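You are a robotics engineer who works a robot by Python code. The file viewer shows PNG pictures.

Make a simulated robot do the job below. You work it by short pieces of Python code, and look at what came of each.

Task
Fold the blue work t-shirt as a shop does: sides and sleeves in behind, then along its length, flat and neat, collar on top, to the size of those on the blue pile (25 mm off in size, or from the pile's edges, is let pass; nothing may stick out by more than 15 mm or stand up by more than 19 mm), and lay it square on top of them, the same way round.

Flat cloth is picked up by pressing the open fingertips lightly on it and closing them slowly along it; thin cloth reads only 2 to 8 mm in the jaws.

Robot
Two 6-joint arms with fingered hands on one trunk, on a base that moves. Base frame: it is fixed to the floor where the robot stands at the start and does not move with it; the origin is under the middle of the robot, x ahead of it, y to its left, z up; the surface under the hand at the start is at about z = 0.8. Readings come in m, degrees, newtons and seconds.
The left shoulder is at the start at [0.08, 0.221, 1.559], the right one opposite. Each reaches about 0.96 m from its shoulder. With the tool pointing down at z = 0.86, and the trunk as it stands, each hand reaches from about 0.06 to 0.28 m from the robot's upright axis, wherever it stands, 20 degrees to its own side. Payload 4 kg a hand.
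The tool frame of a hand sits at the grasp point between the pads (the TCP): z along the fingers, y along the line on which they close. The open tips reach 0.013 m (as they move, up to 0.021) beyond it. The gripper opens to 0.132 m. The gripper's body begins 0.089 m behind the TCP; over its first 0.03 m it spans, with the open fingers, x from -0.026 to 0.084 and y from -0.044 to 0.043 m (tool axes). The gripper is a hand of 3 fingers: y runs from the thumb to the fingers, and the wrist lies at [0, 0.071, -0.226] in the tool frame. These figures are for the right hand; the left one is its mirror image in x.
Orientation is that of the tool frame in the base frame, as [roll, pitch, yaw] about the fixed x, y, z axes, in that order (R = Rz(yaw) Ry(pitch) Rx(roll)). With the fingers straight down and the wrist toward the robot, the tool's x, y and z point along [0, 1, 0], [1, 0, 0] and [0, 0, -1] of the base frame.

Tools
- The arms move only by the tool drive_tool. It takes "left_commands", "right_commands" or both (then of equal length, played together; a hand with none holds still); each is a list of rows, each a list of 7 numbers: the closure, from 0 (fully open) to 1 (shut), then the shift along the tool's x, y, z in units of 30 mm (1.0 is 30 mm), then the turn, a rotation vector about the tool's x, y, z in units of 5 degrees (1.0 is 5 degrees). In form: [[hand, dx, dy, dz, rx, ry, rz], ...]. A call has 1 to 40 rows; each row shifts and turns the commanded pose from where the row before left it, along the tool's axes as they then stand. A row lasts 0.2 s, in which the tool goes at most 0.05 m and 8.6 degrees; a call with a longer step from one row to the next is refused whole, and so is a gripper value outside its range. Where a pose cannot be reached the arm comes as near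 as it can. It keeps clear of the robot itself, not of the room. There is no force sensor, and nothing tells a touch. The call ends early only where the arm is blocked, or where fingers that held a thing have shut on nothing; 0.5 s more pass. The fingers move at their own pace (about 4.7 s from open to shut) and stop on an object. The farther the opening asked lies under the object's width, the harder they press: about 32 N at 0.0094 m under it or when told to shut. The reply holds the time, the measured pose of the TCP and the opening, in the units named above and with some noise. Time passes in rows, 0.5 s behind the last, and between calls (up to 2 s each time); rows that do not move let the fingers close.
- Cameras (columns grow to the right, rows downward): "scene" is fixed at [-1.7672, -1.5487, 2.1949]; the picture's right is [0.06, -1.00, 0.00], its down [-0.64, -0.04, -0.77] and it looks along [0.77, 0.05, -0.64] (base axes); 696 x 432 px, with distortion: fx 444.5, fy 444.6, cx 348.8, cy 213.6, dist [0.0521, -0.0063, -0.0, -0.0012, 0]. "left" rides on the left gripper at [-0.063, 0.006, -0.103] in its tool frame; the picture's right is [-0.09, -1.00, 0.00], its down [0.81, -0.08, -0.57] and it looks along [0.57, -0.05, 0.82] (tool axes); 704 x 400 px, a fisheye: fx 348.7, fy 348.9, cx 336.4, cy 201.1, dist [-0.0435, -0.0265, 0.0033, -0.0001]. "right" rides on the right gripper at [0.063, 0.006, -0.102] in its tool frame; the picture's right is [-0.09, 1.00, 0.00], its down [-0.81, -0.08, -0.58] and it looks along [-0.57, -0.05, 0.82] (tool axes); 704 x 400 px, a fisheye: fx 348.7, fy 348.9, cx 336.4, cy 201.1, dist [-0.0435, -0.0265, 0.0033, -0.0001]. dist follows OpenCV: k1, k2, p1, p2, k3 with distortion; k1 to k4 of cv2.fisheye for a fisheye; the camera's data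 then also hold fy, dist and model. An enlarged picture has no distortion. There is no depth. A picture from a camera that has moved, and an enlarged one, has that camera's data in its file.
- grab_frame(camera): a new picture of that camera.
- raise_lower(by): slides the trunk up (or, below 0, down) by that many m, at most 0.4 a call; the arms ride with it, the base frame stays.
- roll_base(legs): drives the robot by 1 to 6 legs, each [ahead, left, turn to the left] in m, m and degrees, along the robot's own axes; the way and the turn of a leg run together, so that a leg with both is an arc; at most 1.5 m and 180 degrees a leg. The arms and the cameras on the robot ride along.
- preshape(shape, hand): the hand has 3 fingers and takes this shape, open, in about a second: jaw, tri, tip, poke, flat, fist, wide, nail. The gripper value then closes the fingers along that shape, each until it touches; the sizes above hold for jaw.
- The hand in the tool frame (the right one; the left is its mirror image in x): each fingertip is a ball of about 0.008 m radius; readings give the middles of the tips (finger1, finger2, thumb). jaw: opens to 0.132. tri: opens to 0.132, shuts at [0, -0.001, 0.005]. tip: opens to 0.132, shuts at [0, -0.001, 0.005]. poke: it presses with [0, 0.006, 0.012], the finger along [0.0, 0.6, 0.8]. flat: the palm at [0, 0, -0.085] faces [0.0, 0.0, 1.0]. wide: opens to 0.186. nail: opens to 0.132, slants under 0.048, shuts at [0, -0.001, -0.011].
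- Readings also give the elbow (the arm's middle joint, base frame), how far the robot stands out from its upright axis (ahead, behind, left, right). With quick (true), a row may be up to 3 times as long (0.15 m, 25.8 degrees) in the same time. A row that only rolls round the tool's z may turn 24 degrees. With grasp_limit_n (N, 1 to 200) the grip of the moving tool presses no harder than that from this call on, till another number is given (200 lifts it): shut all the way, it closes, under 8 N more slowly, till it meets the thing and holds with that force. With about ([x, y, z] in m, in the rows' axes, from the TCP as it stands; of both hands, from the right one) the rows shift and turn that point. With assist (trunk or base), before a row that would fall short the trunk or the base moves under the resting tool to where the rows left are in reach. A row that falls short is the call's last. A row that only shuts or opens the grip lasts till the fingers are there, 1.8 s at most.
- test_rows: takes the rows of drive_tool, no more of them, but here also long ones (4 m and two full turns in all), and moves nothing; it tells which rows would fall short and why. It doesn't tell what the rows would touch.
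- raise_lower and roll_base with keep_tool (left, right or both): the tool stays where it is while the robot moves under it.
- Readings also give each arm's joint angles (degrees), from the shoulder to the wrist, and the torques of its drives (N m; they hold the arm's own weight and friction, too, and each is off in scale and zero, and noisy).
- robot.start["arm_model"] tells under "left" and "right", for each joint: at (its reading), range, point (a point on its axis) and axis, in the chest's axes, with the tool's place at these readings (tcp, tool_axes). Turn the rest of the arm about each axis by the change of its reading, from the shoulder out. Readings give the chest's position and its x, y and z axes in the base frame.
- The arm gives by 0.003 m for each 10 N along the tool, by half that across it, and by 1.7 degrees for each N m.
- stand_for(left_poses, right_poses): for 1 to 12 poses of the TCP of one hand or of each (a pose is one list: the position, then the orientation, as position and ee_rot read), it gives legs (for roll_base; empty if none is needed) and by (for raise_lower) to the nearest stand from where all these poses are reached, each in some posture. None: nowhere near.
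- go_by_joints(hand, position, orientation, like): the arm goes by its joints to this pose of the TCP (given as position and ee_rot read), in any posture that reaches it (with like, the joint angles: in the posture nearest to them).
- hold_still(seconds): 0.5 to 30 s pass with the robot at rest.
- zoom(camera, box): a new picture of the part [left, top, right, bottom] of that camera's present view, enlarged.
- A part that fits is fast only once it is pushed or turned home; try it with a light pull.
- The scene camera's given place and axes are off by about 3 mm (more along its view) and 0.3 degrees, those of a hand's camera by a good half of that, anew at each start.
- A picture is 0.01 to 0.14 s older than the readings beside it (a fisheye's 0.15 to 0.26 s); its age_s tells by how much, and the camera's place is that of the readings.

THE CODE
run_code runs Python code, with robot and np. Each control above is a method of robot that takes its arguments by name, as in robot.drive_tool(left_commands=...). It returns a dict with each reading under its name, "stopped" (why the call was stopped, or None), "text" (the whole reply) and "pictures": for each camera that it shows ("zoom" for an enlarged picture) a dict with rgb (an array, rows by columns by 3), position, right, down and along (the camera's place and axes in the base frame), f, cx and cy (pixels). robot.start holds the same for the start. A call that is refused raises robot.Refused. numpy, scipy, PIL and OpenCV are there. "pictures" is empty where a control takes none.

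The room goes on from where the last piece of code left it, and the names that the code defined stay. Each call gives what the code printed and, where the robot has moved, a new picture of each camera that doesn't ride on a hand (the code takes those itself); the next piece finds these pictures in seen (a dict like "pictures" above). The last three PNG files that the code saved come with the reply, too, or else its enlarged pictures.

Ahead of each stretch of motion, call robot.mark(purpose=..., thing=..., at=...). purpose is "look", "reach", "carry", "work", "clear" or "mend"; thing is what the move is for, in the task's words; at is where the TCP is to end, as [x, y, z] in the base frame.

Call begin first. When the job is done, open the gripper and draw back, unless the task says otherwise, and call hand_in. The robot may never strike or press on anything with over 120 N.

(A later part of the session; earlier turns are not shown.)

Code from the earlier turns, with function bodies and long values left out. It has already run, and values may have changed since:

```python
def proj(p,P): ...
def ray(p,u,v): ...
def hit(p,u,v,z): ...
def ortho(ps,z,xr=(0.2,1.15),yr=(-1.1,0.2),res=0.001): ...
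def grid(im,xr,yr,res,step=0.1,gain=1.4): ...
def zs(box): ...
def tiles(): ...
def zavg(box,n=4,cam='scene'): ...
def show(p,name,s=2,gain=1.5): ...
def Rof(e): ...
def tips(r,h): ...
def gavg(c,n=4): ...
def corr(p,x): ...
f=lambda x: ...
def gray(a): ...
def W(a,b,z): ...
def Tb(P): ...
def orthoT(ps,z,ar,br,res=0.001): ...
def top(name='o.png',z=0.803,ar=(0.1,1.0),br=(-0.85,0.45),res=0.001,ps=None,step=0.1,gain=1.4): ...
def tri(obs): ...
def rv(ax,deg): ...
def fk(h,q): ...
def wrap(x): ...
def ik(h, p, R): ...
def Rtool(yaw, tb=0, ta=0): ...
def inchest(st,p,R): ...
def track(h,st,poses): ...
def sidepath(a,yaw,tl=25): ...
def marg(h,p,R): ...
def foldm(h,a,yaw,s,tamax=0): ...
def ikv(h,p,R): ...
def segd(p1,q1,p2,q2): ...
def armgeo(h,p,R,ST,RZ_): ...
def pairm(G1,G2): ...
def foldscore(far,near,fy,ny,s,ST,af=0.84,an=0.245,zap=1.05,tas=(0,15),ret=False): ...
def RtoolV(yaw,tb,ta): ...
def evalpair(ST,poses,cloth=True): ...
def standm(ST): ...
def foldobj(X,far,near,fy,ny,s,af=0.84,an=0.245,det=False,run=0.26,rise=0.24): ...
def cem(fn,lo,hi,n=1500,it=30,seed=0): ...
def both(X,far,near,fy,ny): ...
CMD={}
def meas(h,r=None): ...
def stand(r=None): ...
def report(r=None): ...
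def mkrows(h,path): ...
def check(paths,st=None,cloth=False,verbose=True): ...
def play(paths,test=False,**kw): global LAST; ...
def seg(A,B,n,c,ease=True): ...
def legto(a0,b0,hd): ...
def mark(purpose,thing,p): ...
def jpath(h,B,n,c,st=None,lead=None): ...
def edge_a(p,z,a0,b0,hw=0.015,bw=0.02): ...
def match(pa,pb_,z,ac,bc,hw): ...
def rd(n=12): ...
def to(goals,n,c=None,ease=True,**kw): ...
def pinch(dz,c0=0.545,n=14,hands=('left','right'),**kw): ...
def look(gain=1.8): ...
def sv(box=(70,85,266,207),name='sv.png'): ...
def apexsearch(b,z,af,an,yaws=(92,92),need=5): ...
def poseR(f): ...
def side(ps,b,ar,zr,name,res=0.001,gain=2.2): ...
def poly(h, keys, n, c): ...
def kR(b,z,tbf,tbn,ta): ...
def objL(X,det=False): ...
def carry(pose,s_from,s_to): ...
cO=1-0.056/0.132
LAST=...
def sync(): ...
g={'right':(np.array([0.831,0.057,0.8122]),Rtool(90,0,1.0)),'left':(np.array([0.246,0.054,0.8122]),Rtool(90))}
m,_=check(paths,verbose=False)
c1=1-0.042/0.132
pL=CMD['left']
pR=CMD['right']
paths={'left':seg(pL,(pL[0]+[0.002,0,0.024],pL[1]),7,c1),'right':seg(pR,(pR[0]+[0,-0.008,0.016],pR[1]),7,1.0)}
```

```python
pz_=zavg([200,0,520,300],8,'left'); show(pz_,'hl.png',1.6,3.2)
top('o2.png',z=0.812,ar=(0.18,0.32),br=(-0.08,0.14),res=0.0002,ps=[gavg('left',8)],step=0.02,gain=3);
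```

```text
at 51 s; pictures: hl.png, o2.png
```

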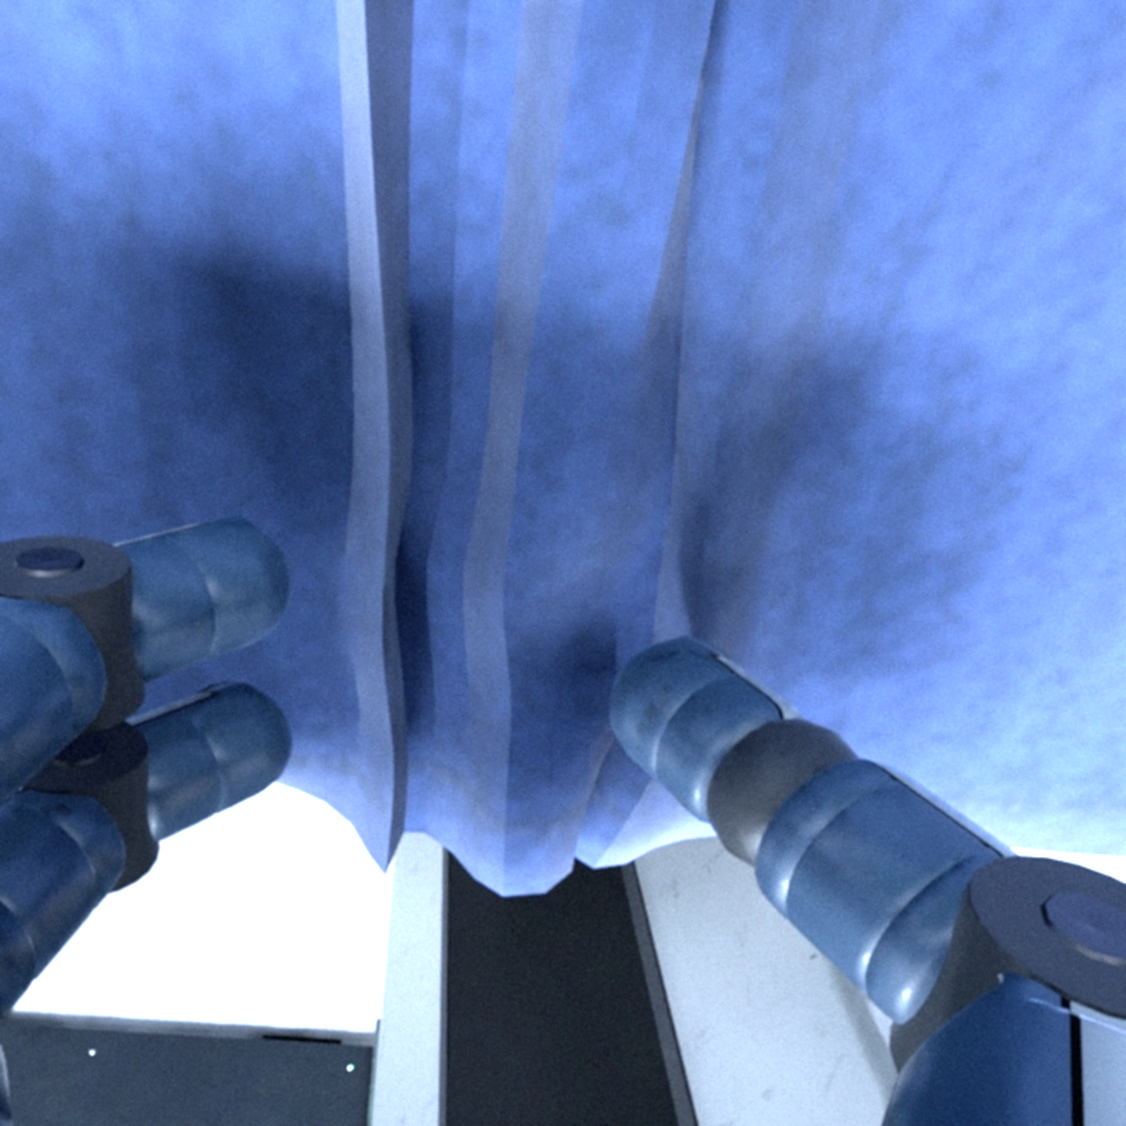

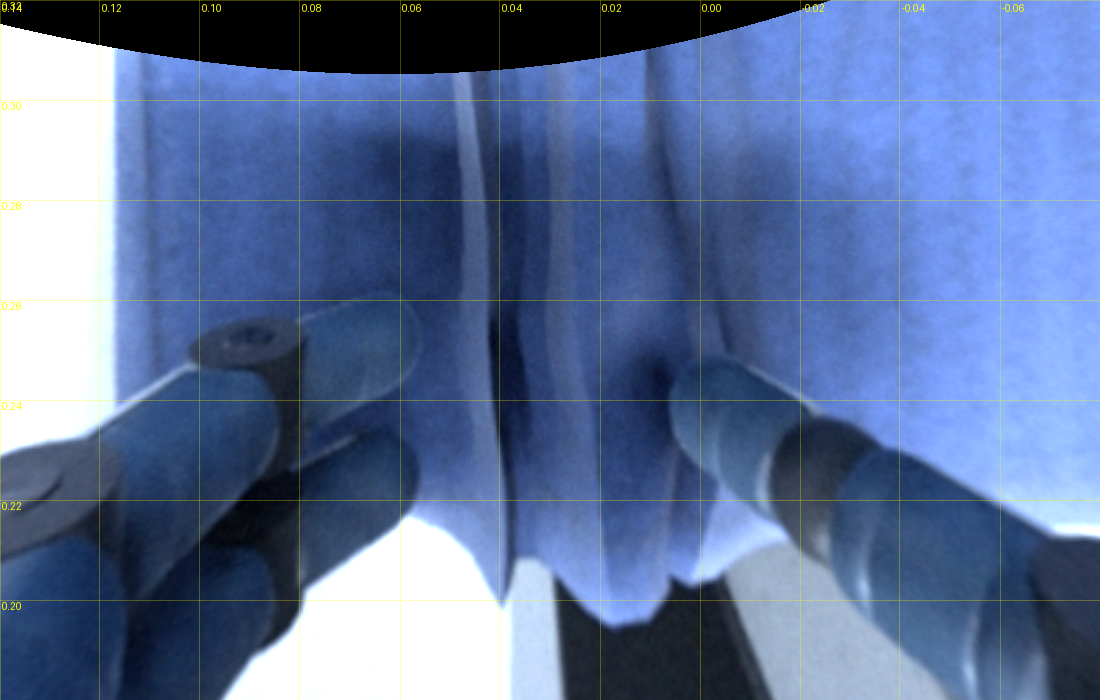

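```python
mark('mend','blue work t-shirt',[0.247,0.031,0.8125])
p=np.array([0.247,0.031,0.8123]); R=CMD['left'][1]
n=10
pa_=seg(CMD['left'],(p,R),5,c1)+[(p,R,c1)]+[(p,R,c1+(1-c1)*(i+1)/n) for i in range(n)]+[(p,R,1.0)]
play({'left':pa_}); print(LAST['left_fingertips'])
show(zavg([200,0,520,300],8,'left'),'hl.png',1.6,3.2); sv();
```

```text
t 55.8 stopped None stand [ 0.059  0.033 58.8    1.407]
left [0.2472 0.0315 0.8139] err mm [0.2 0.5 1.6] deg [ 0.  -0.1  0.2] open 0.013 tipz [0.8109 0.8112 0.8131] q [-77.2, -4.3, 0.0, 102.3, 37.7, -84.3, 109.2] tq [-0.57, 6.5, -0.65, 5.18, -0.14, 0.2, -0.09]
right [0.8302 0.026  0.8285] err mm [-0.8 -0.   0.3] deg [ 0.1 -0.1  0.1] open 0.0132 tipz [0.8246 0.8248 0.8289] q [47.3, 27.3, 0.0, 63.1, -39.5, -96.9, -80.6] tq [0.07, 17.69, 1.26, 7.04, -0.58, -0.11, -0.03]
[[-0.0128, 0.0097, 0.003], [0.0116, 0.0096, 0.0027], [0.0004, -0.0073, 0.0008]]
at 56 s; pictures: scene, hl.png, sv.png
```

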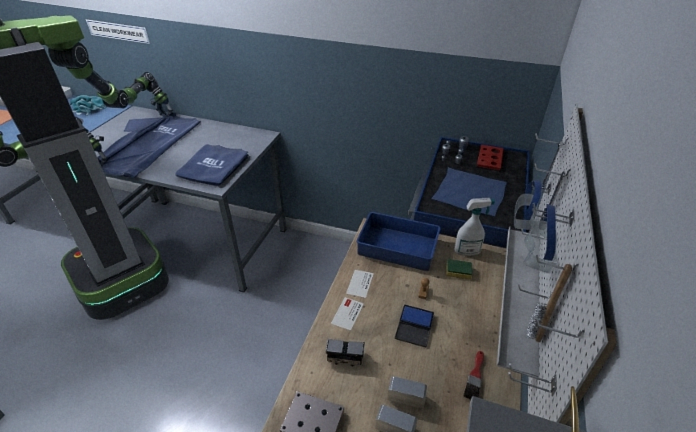

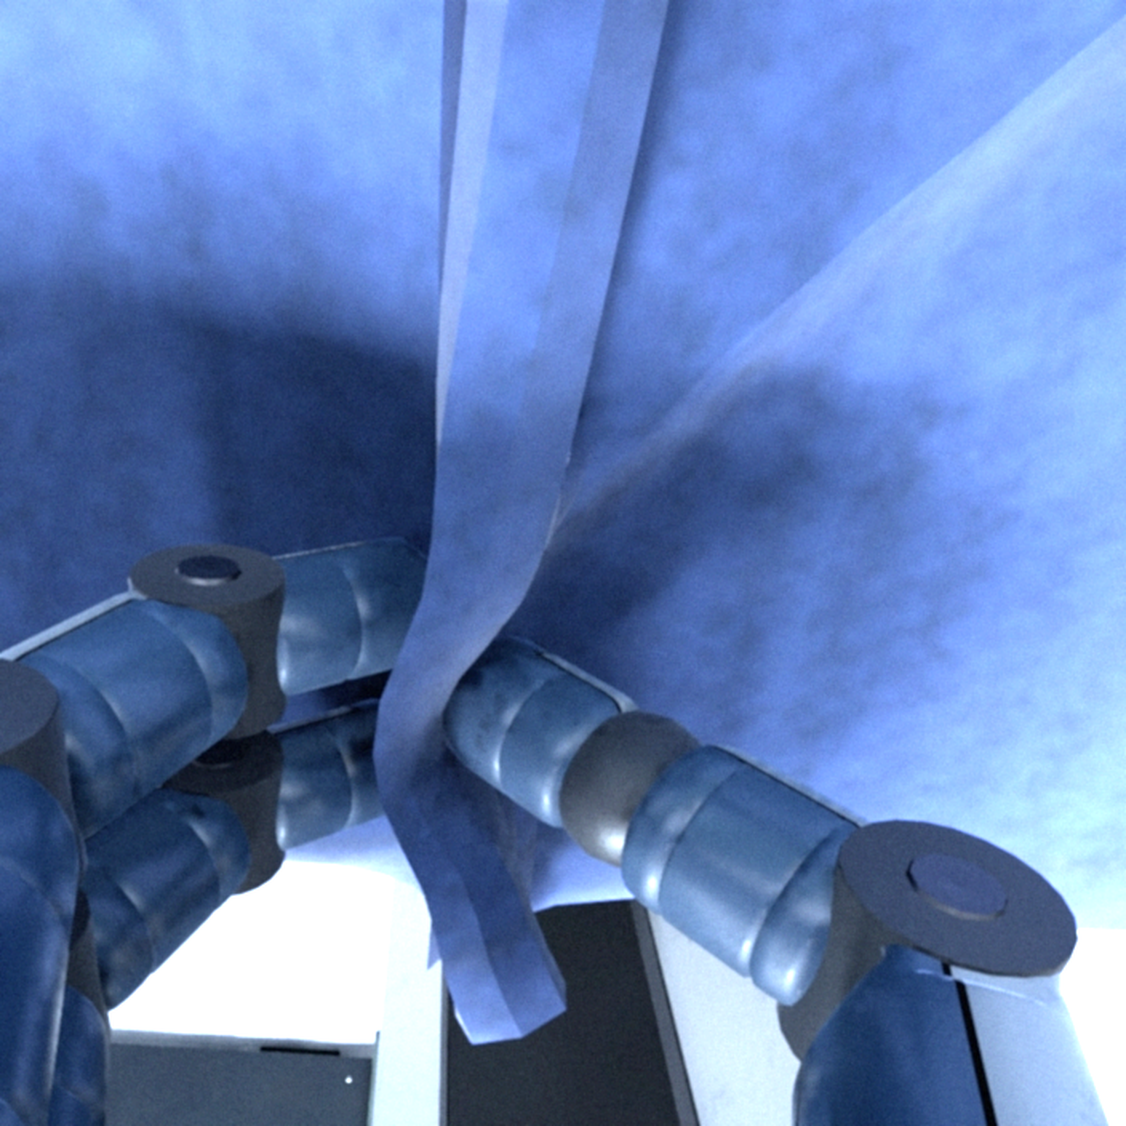

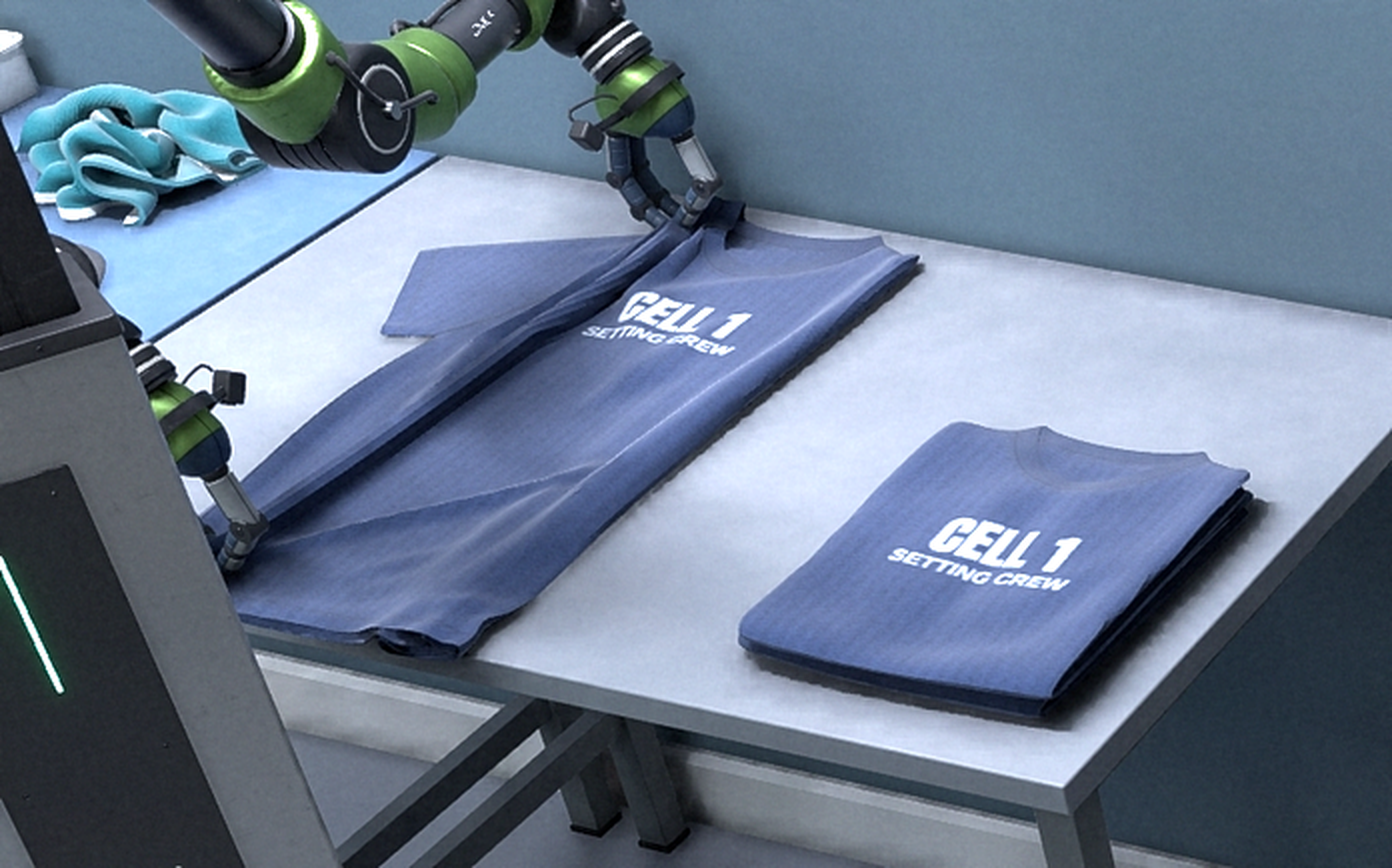

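```python
mark('work','blue work t-shirt',[0.834,-0.19,1.043])
def poseL(f,db=0,e=0):
    z=0.8123+0.231*f
    return {'right':(np.array([0.834,0.034-0.226*f+db,z]),Rtool(90,-4*f-e,1.0)),'left':(np.array([0.243,0.031-0.226*f+db,z]),Rtool(90,-24*f-e,0))}
g=poseL(0.45,0.008)
paths={h:seg(CMD[h],g[h],10,1.0) for h in g}; m,_=check(paths,cloth=True,verbose=False); print(m.min())
if m.min()>3: play(paths)
look(); sv(); show(zavg([90,130,170,185],4),'hem.png',2,2.2)
```

```text
12.587146712584342
t 58.3 stopped None stand [ 0.059  0.033 58.8    1.407]
left [ 0.2428 -0.0629  0.9163] err mm [-0.2 -0.2  0. ] deg [-0.   0.1  0.2] open 0.0125 tipz [0.9115 0.912  0.9169] q [-85.3, 0.1, 0.0, 112.0, 44.1, -85.3, 123.6] tq [-1.18, 9.13, -0.68, 5.95, 0.41, 0.46, 0.04]
right [ 0.8332 -0.059   0.9162] err mm [-0.8  0.7 -0. ] deg [ 0.1 -0.   0. ] open 0.0132 tipz [0.912  0.9122 0.9168] q [55.5, 26.4, 0.0, 78.9, -43.0, -102.8, -97.0] tq [0.4, 18.07, 0.73, 6.27, -0.6, 0.43, 0.04]
at 59 s; pictures: scene, hands.png, sv.png, hem.png
```

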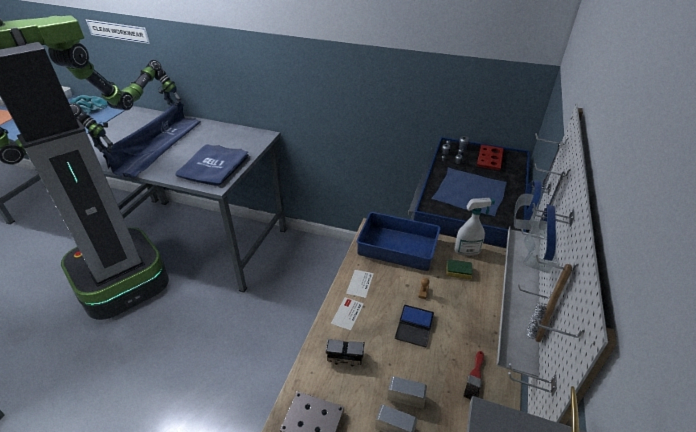

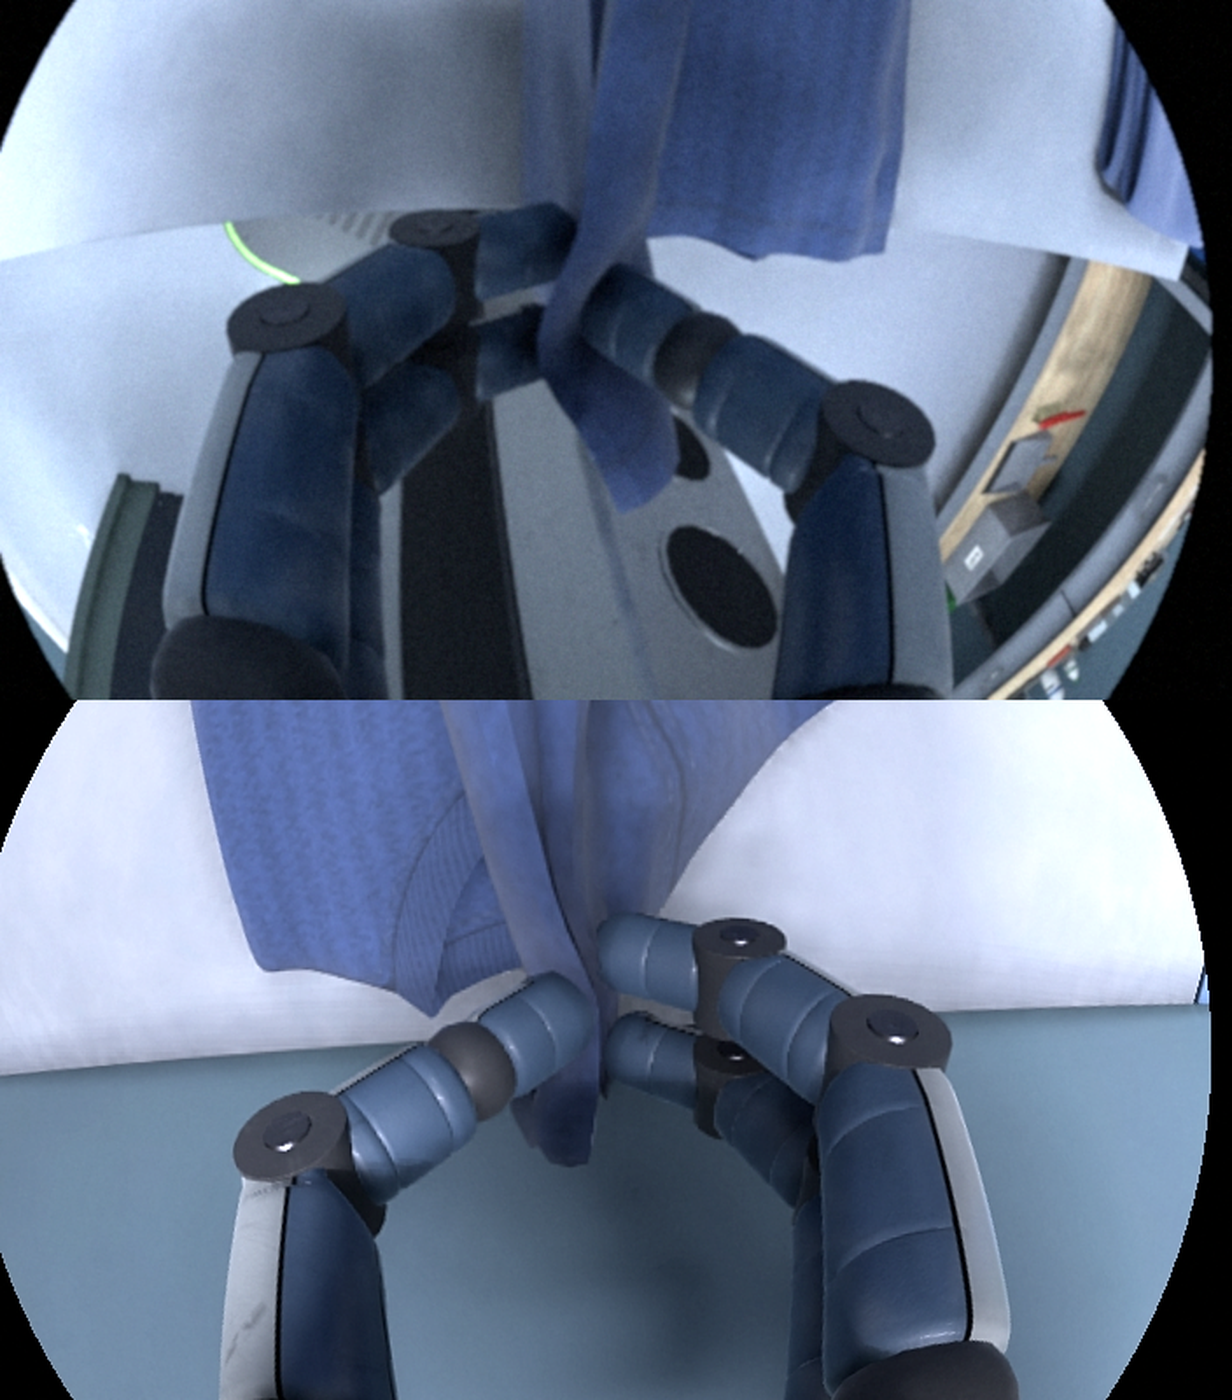

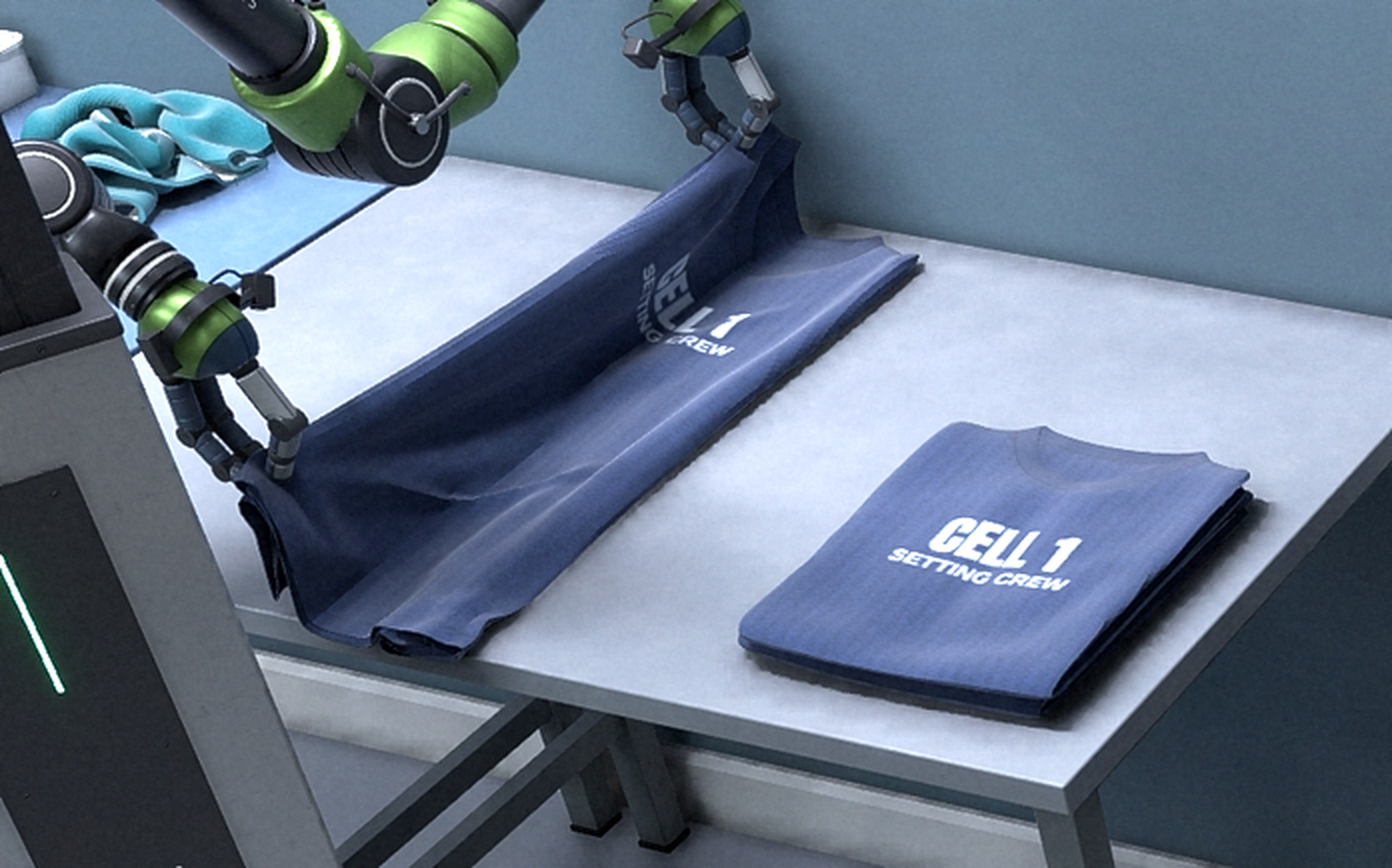

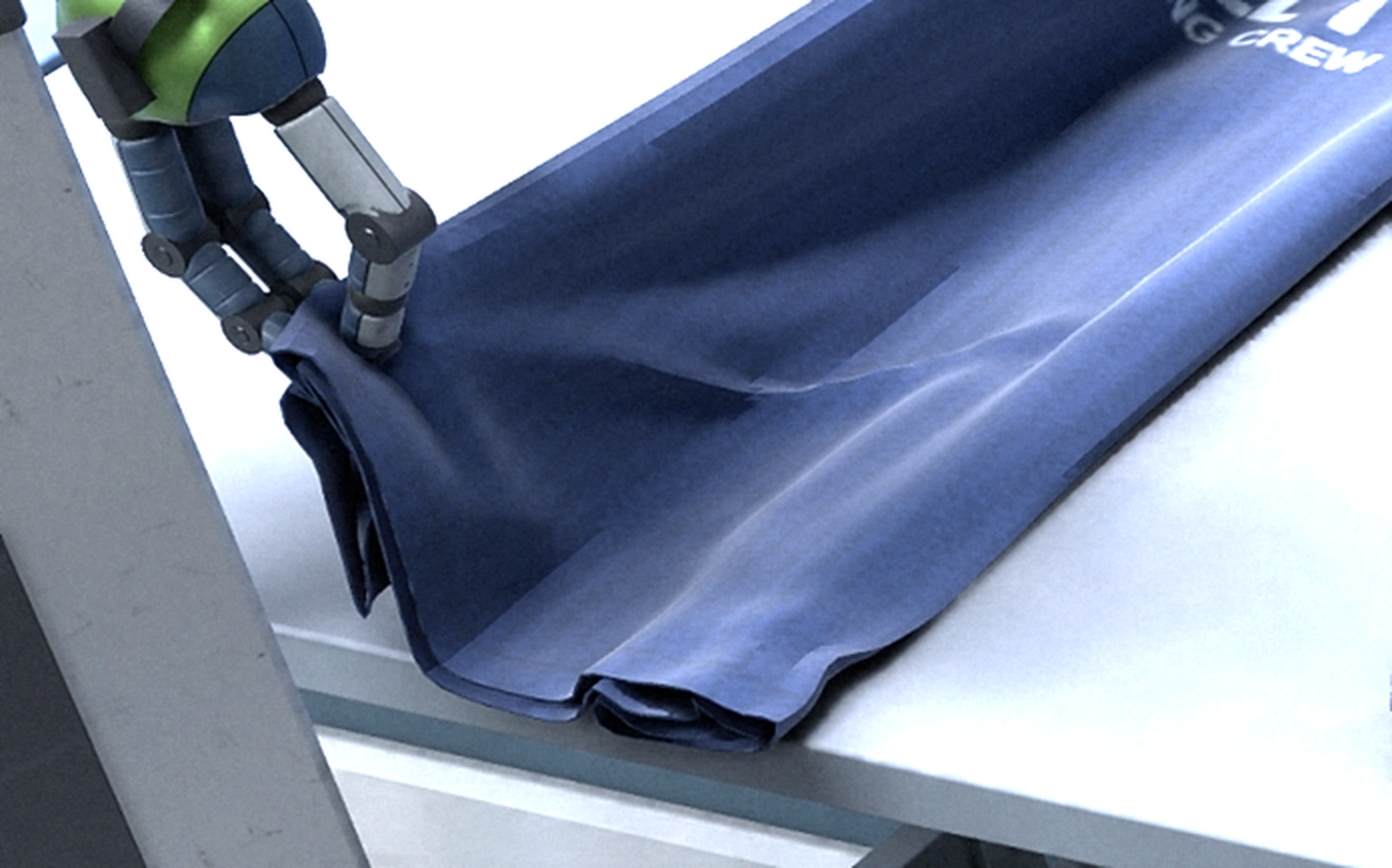

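```python
g=poseL(1.0); g['left']=(g['left'][0]+[-0.001,0,0],g['left'][1]); g['right']=(g['right'][0]+[0.001,0,0.002],g['right'][1])
paths={h:seg(CMD[h],g[h],13,1.0) for h in g}; m,_=check(paths,cloth=True,verbose=False); print(m.min()); r=play(paths,test=True)
if m.min()>3 and 'every row' in r['text']: play(paths)
ph=look(); pa=sv((70,70,266,192)); show(zavg([100,115,180,185],4),'hem.png',2,2.2)
```

```text
9.269696911294488
every row is in reach
left fingertips at the last pose, as now bent (base frame): [[0.197, -0.246, 1.036], [0.174, -0.241, 1.037], [0.182, -0.257, 1.046]]
right fingertips at the last pose, as now bent (base frame): [[0.748, -0.388, 1.042], [0.771, -0.394, 1.042], [0.755, -0.407, 1.046]]
t 62.4 stopped None stand [ 0.059  0.033 58.8    1.407]
left [ 0.2417 -0.1952  1.043 ] err mm [-0.3 -0.2 -0.3] deg [0.3 0.1 0.2] open 0.012 tipz [1.0365 1.0369 1.0452] q [-96.3, 12.3, 0.0, 114.2, 46.2, -79.8, 139.6] tq [-0.81, 13.02, -0.62, 5.25, 0.47, 0.71, -0.05]
right [ 0.8341 -0.192   1.0451] err mm [-0.9  0.  -0.2] deg [0.1 0.  0.2] open 0.0132 tipz [1.0406 1.0408 1.0451] q [68.5, 33.5, 0.0, 89.1, -45.2, -106.1, -118.9] tq [-0.18, 20.69, 1.09, 6.1, -0.42, 0.51, 0.26]
at 63 s; pictures: scene, hands.png, sv.png, hem.png
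```

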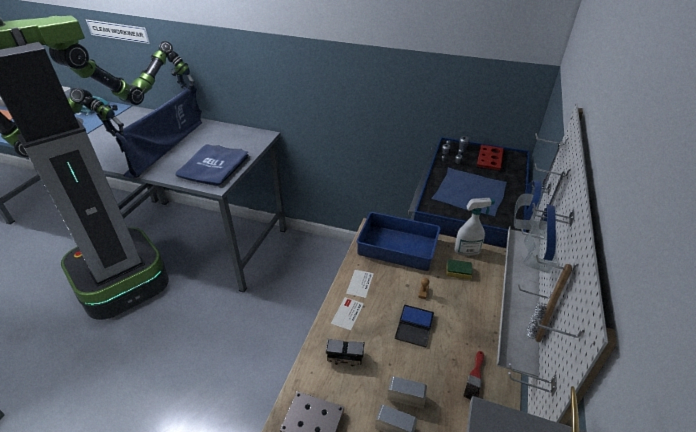

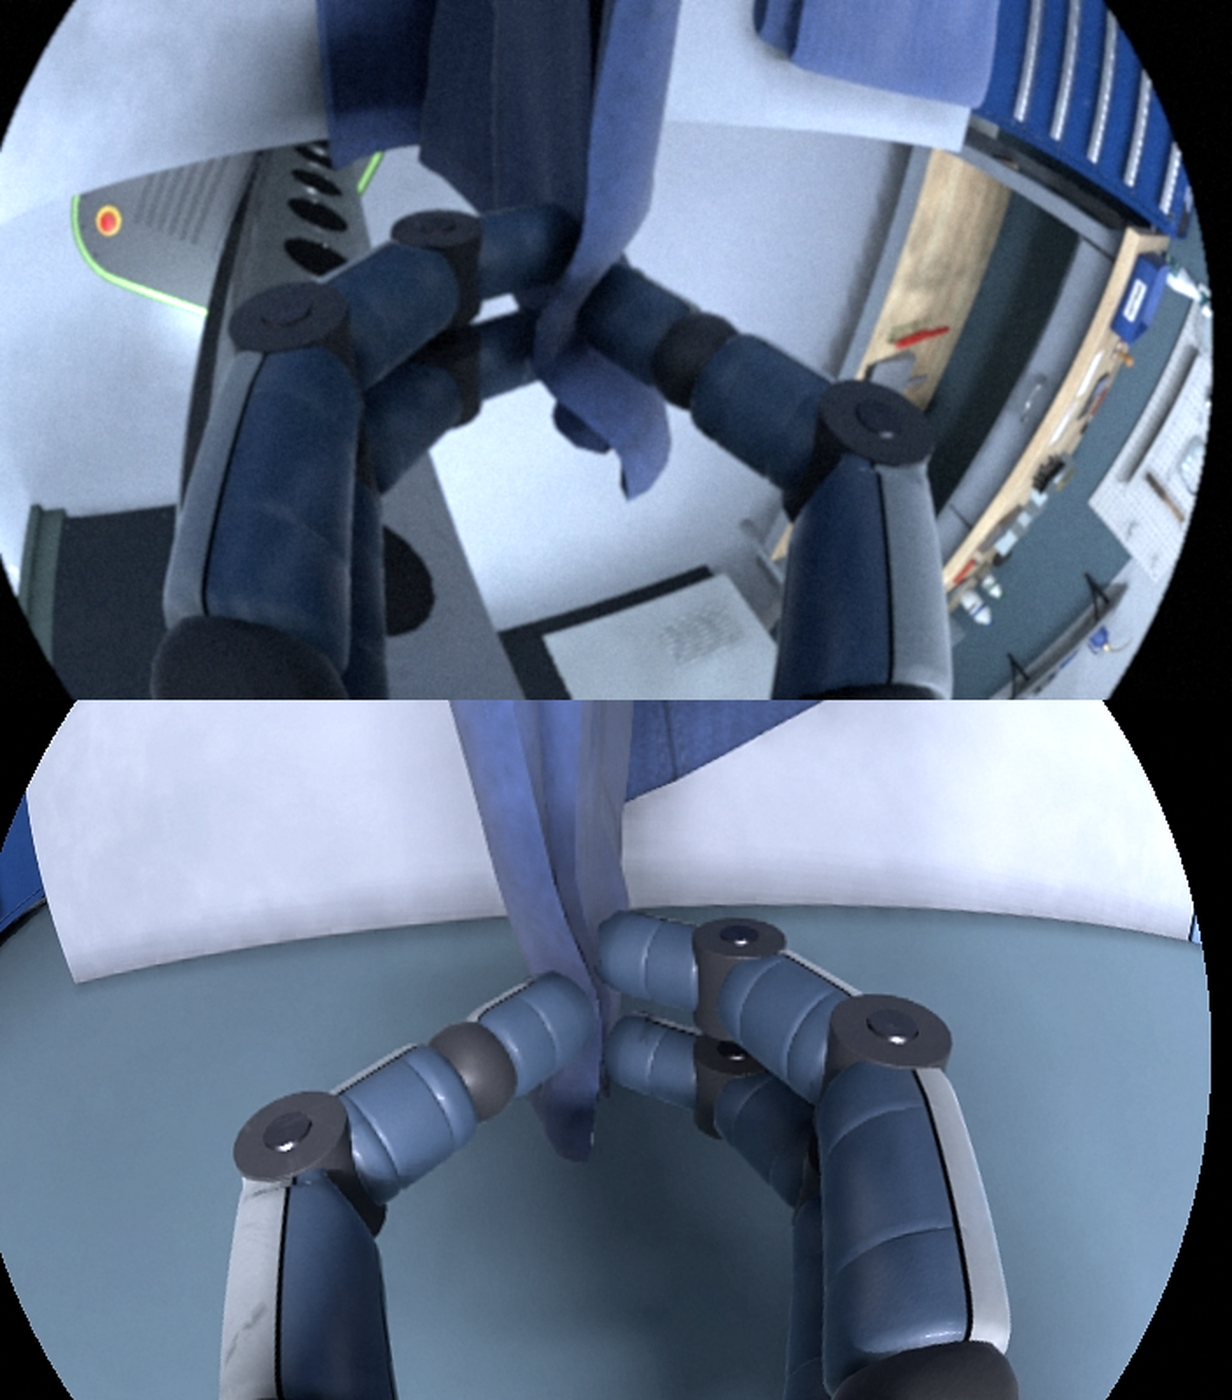

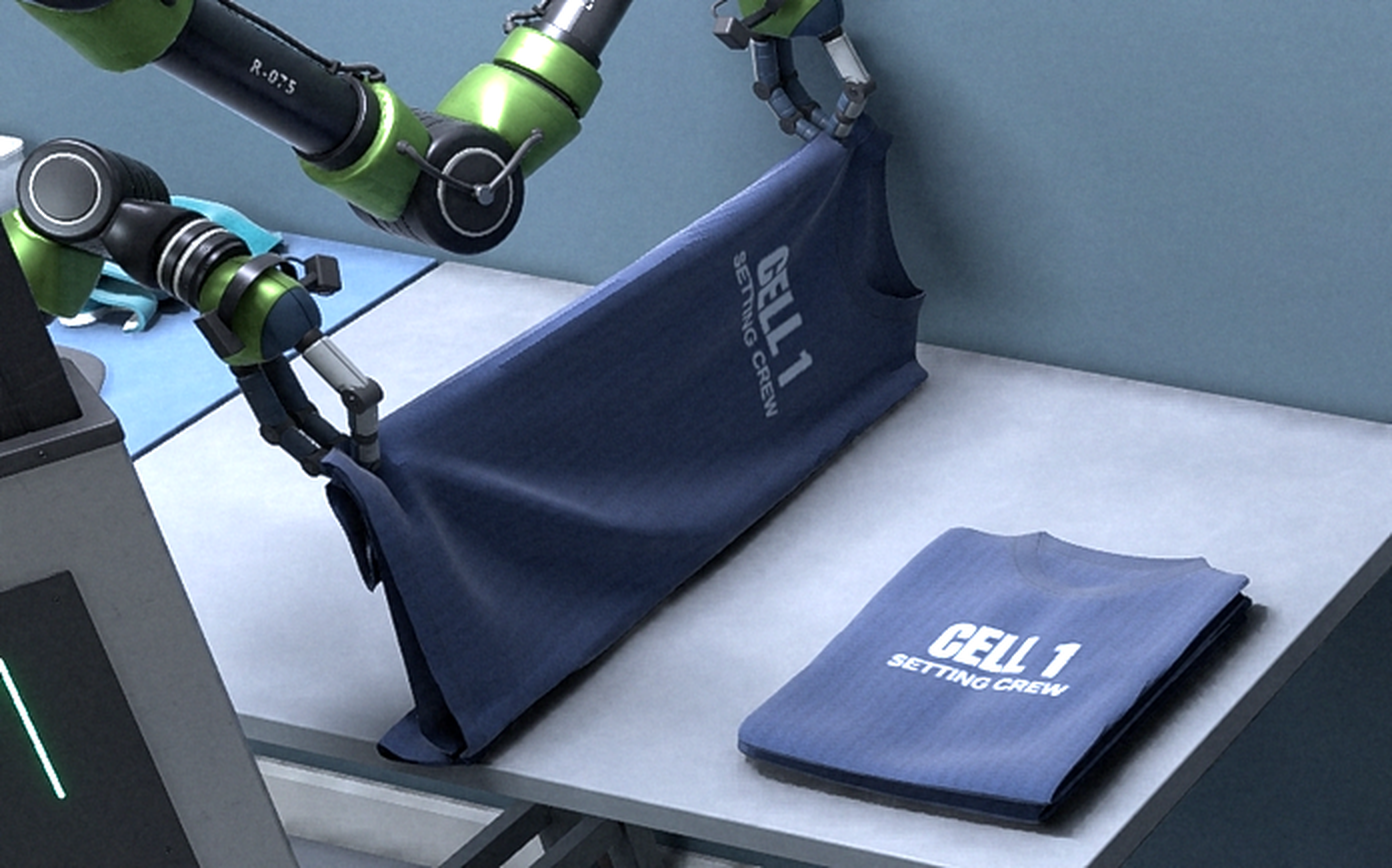

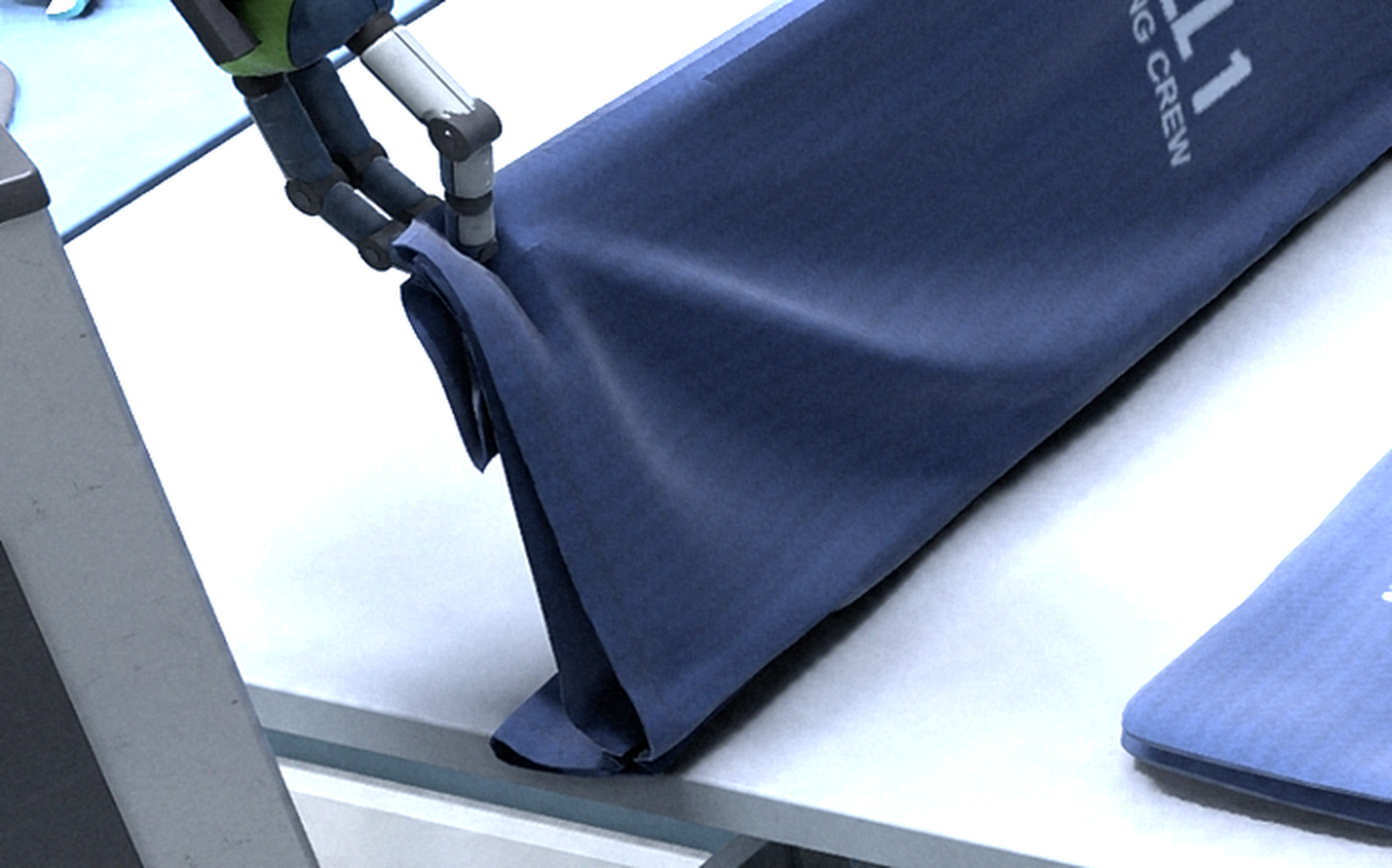

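```python
def kL(b,z,tbf,tbn): return {'right':([0.835,b,z],Rtool(90,tbf,1)),'left':([0.242,b-0.003,z],Rtool(90,tbn,0))}
ks=[kL(-0.14,0.992,-8,-24),kL(0.0,0.853,-26,-29),kL(0.024,0.836,-30,-31),kL(0.042,0.831,-31,-32)]
paths={h:poly(h,[k[h] for k in ks],26,1.0) for h in CMD}; m,_=check(paths,cloth=True,verbose=False); print(m.round(0)); r=play(paths,test=True)
mark('work','blue work t-shirt',[0.835,0.042,0.831])
if m.min()>3 and 'every row' in r['text']: play(paths)
ph=look(); sv(); T3=top()
```

```text
[  9.  10.  10.  10.  11.  11.  11.  12.  12.  12.  13.  13.  13.  13.  13.  13.  13.  13.  13.  13.  13.  13.  13.  14.  13. -99.]
right hand would fall short: row 26 (row 26: the arm is stretched; short by 0.005 m and 0.0 degrees; the last pose is in reach with the trunk moved by -0.15 m; with assist the robot looks for a place from which the rows are in reach)
left fingertips at the last pose, as now bent (base frame): [[0.257, -0.021, 0.824], [0.234, -0.015, 0.824], [0.242, -0.03, 0.835]]
right fingertips at the last pose, as now bent (base frame): [[0.807, -0.165, 0.824], [0.831, -0.171, 0.824], [0.816, -0.179, 0.835]]
at 63 s; pictures: scene, hands.png, sv.png, o.png
```

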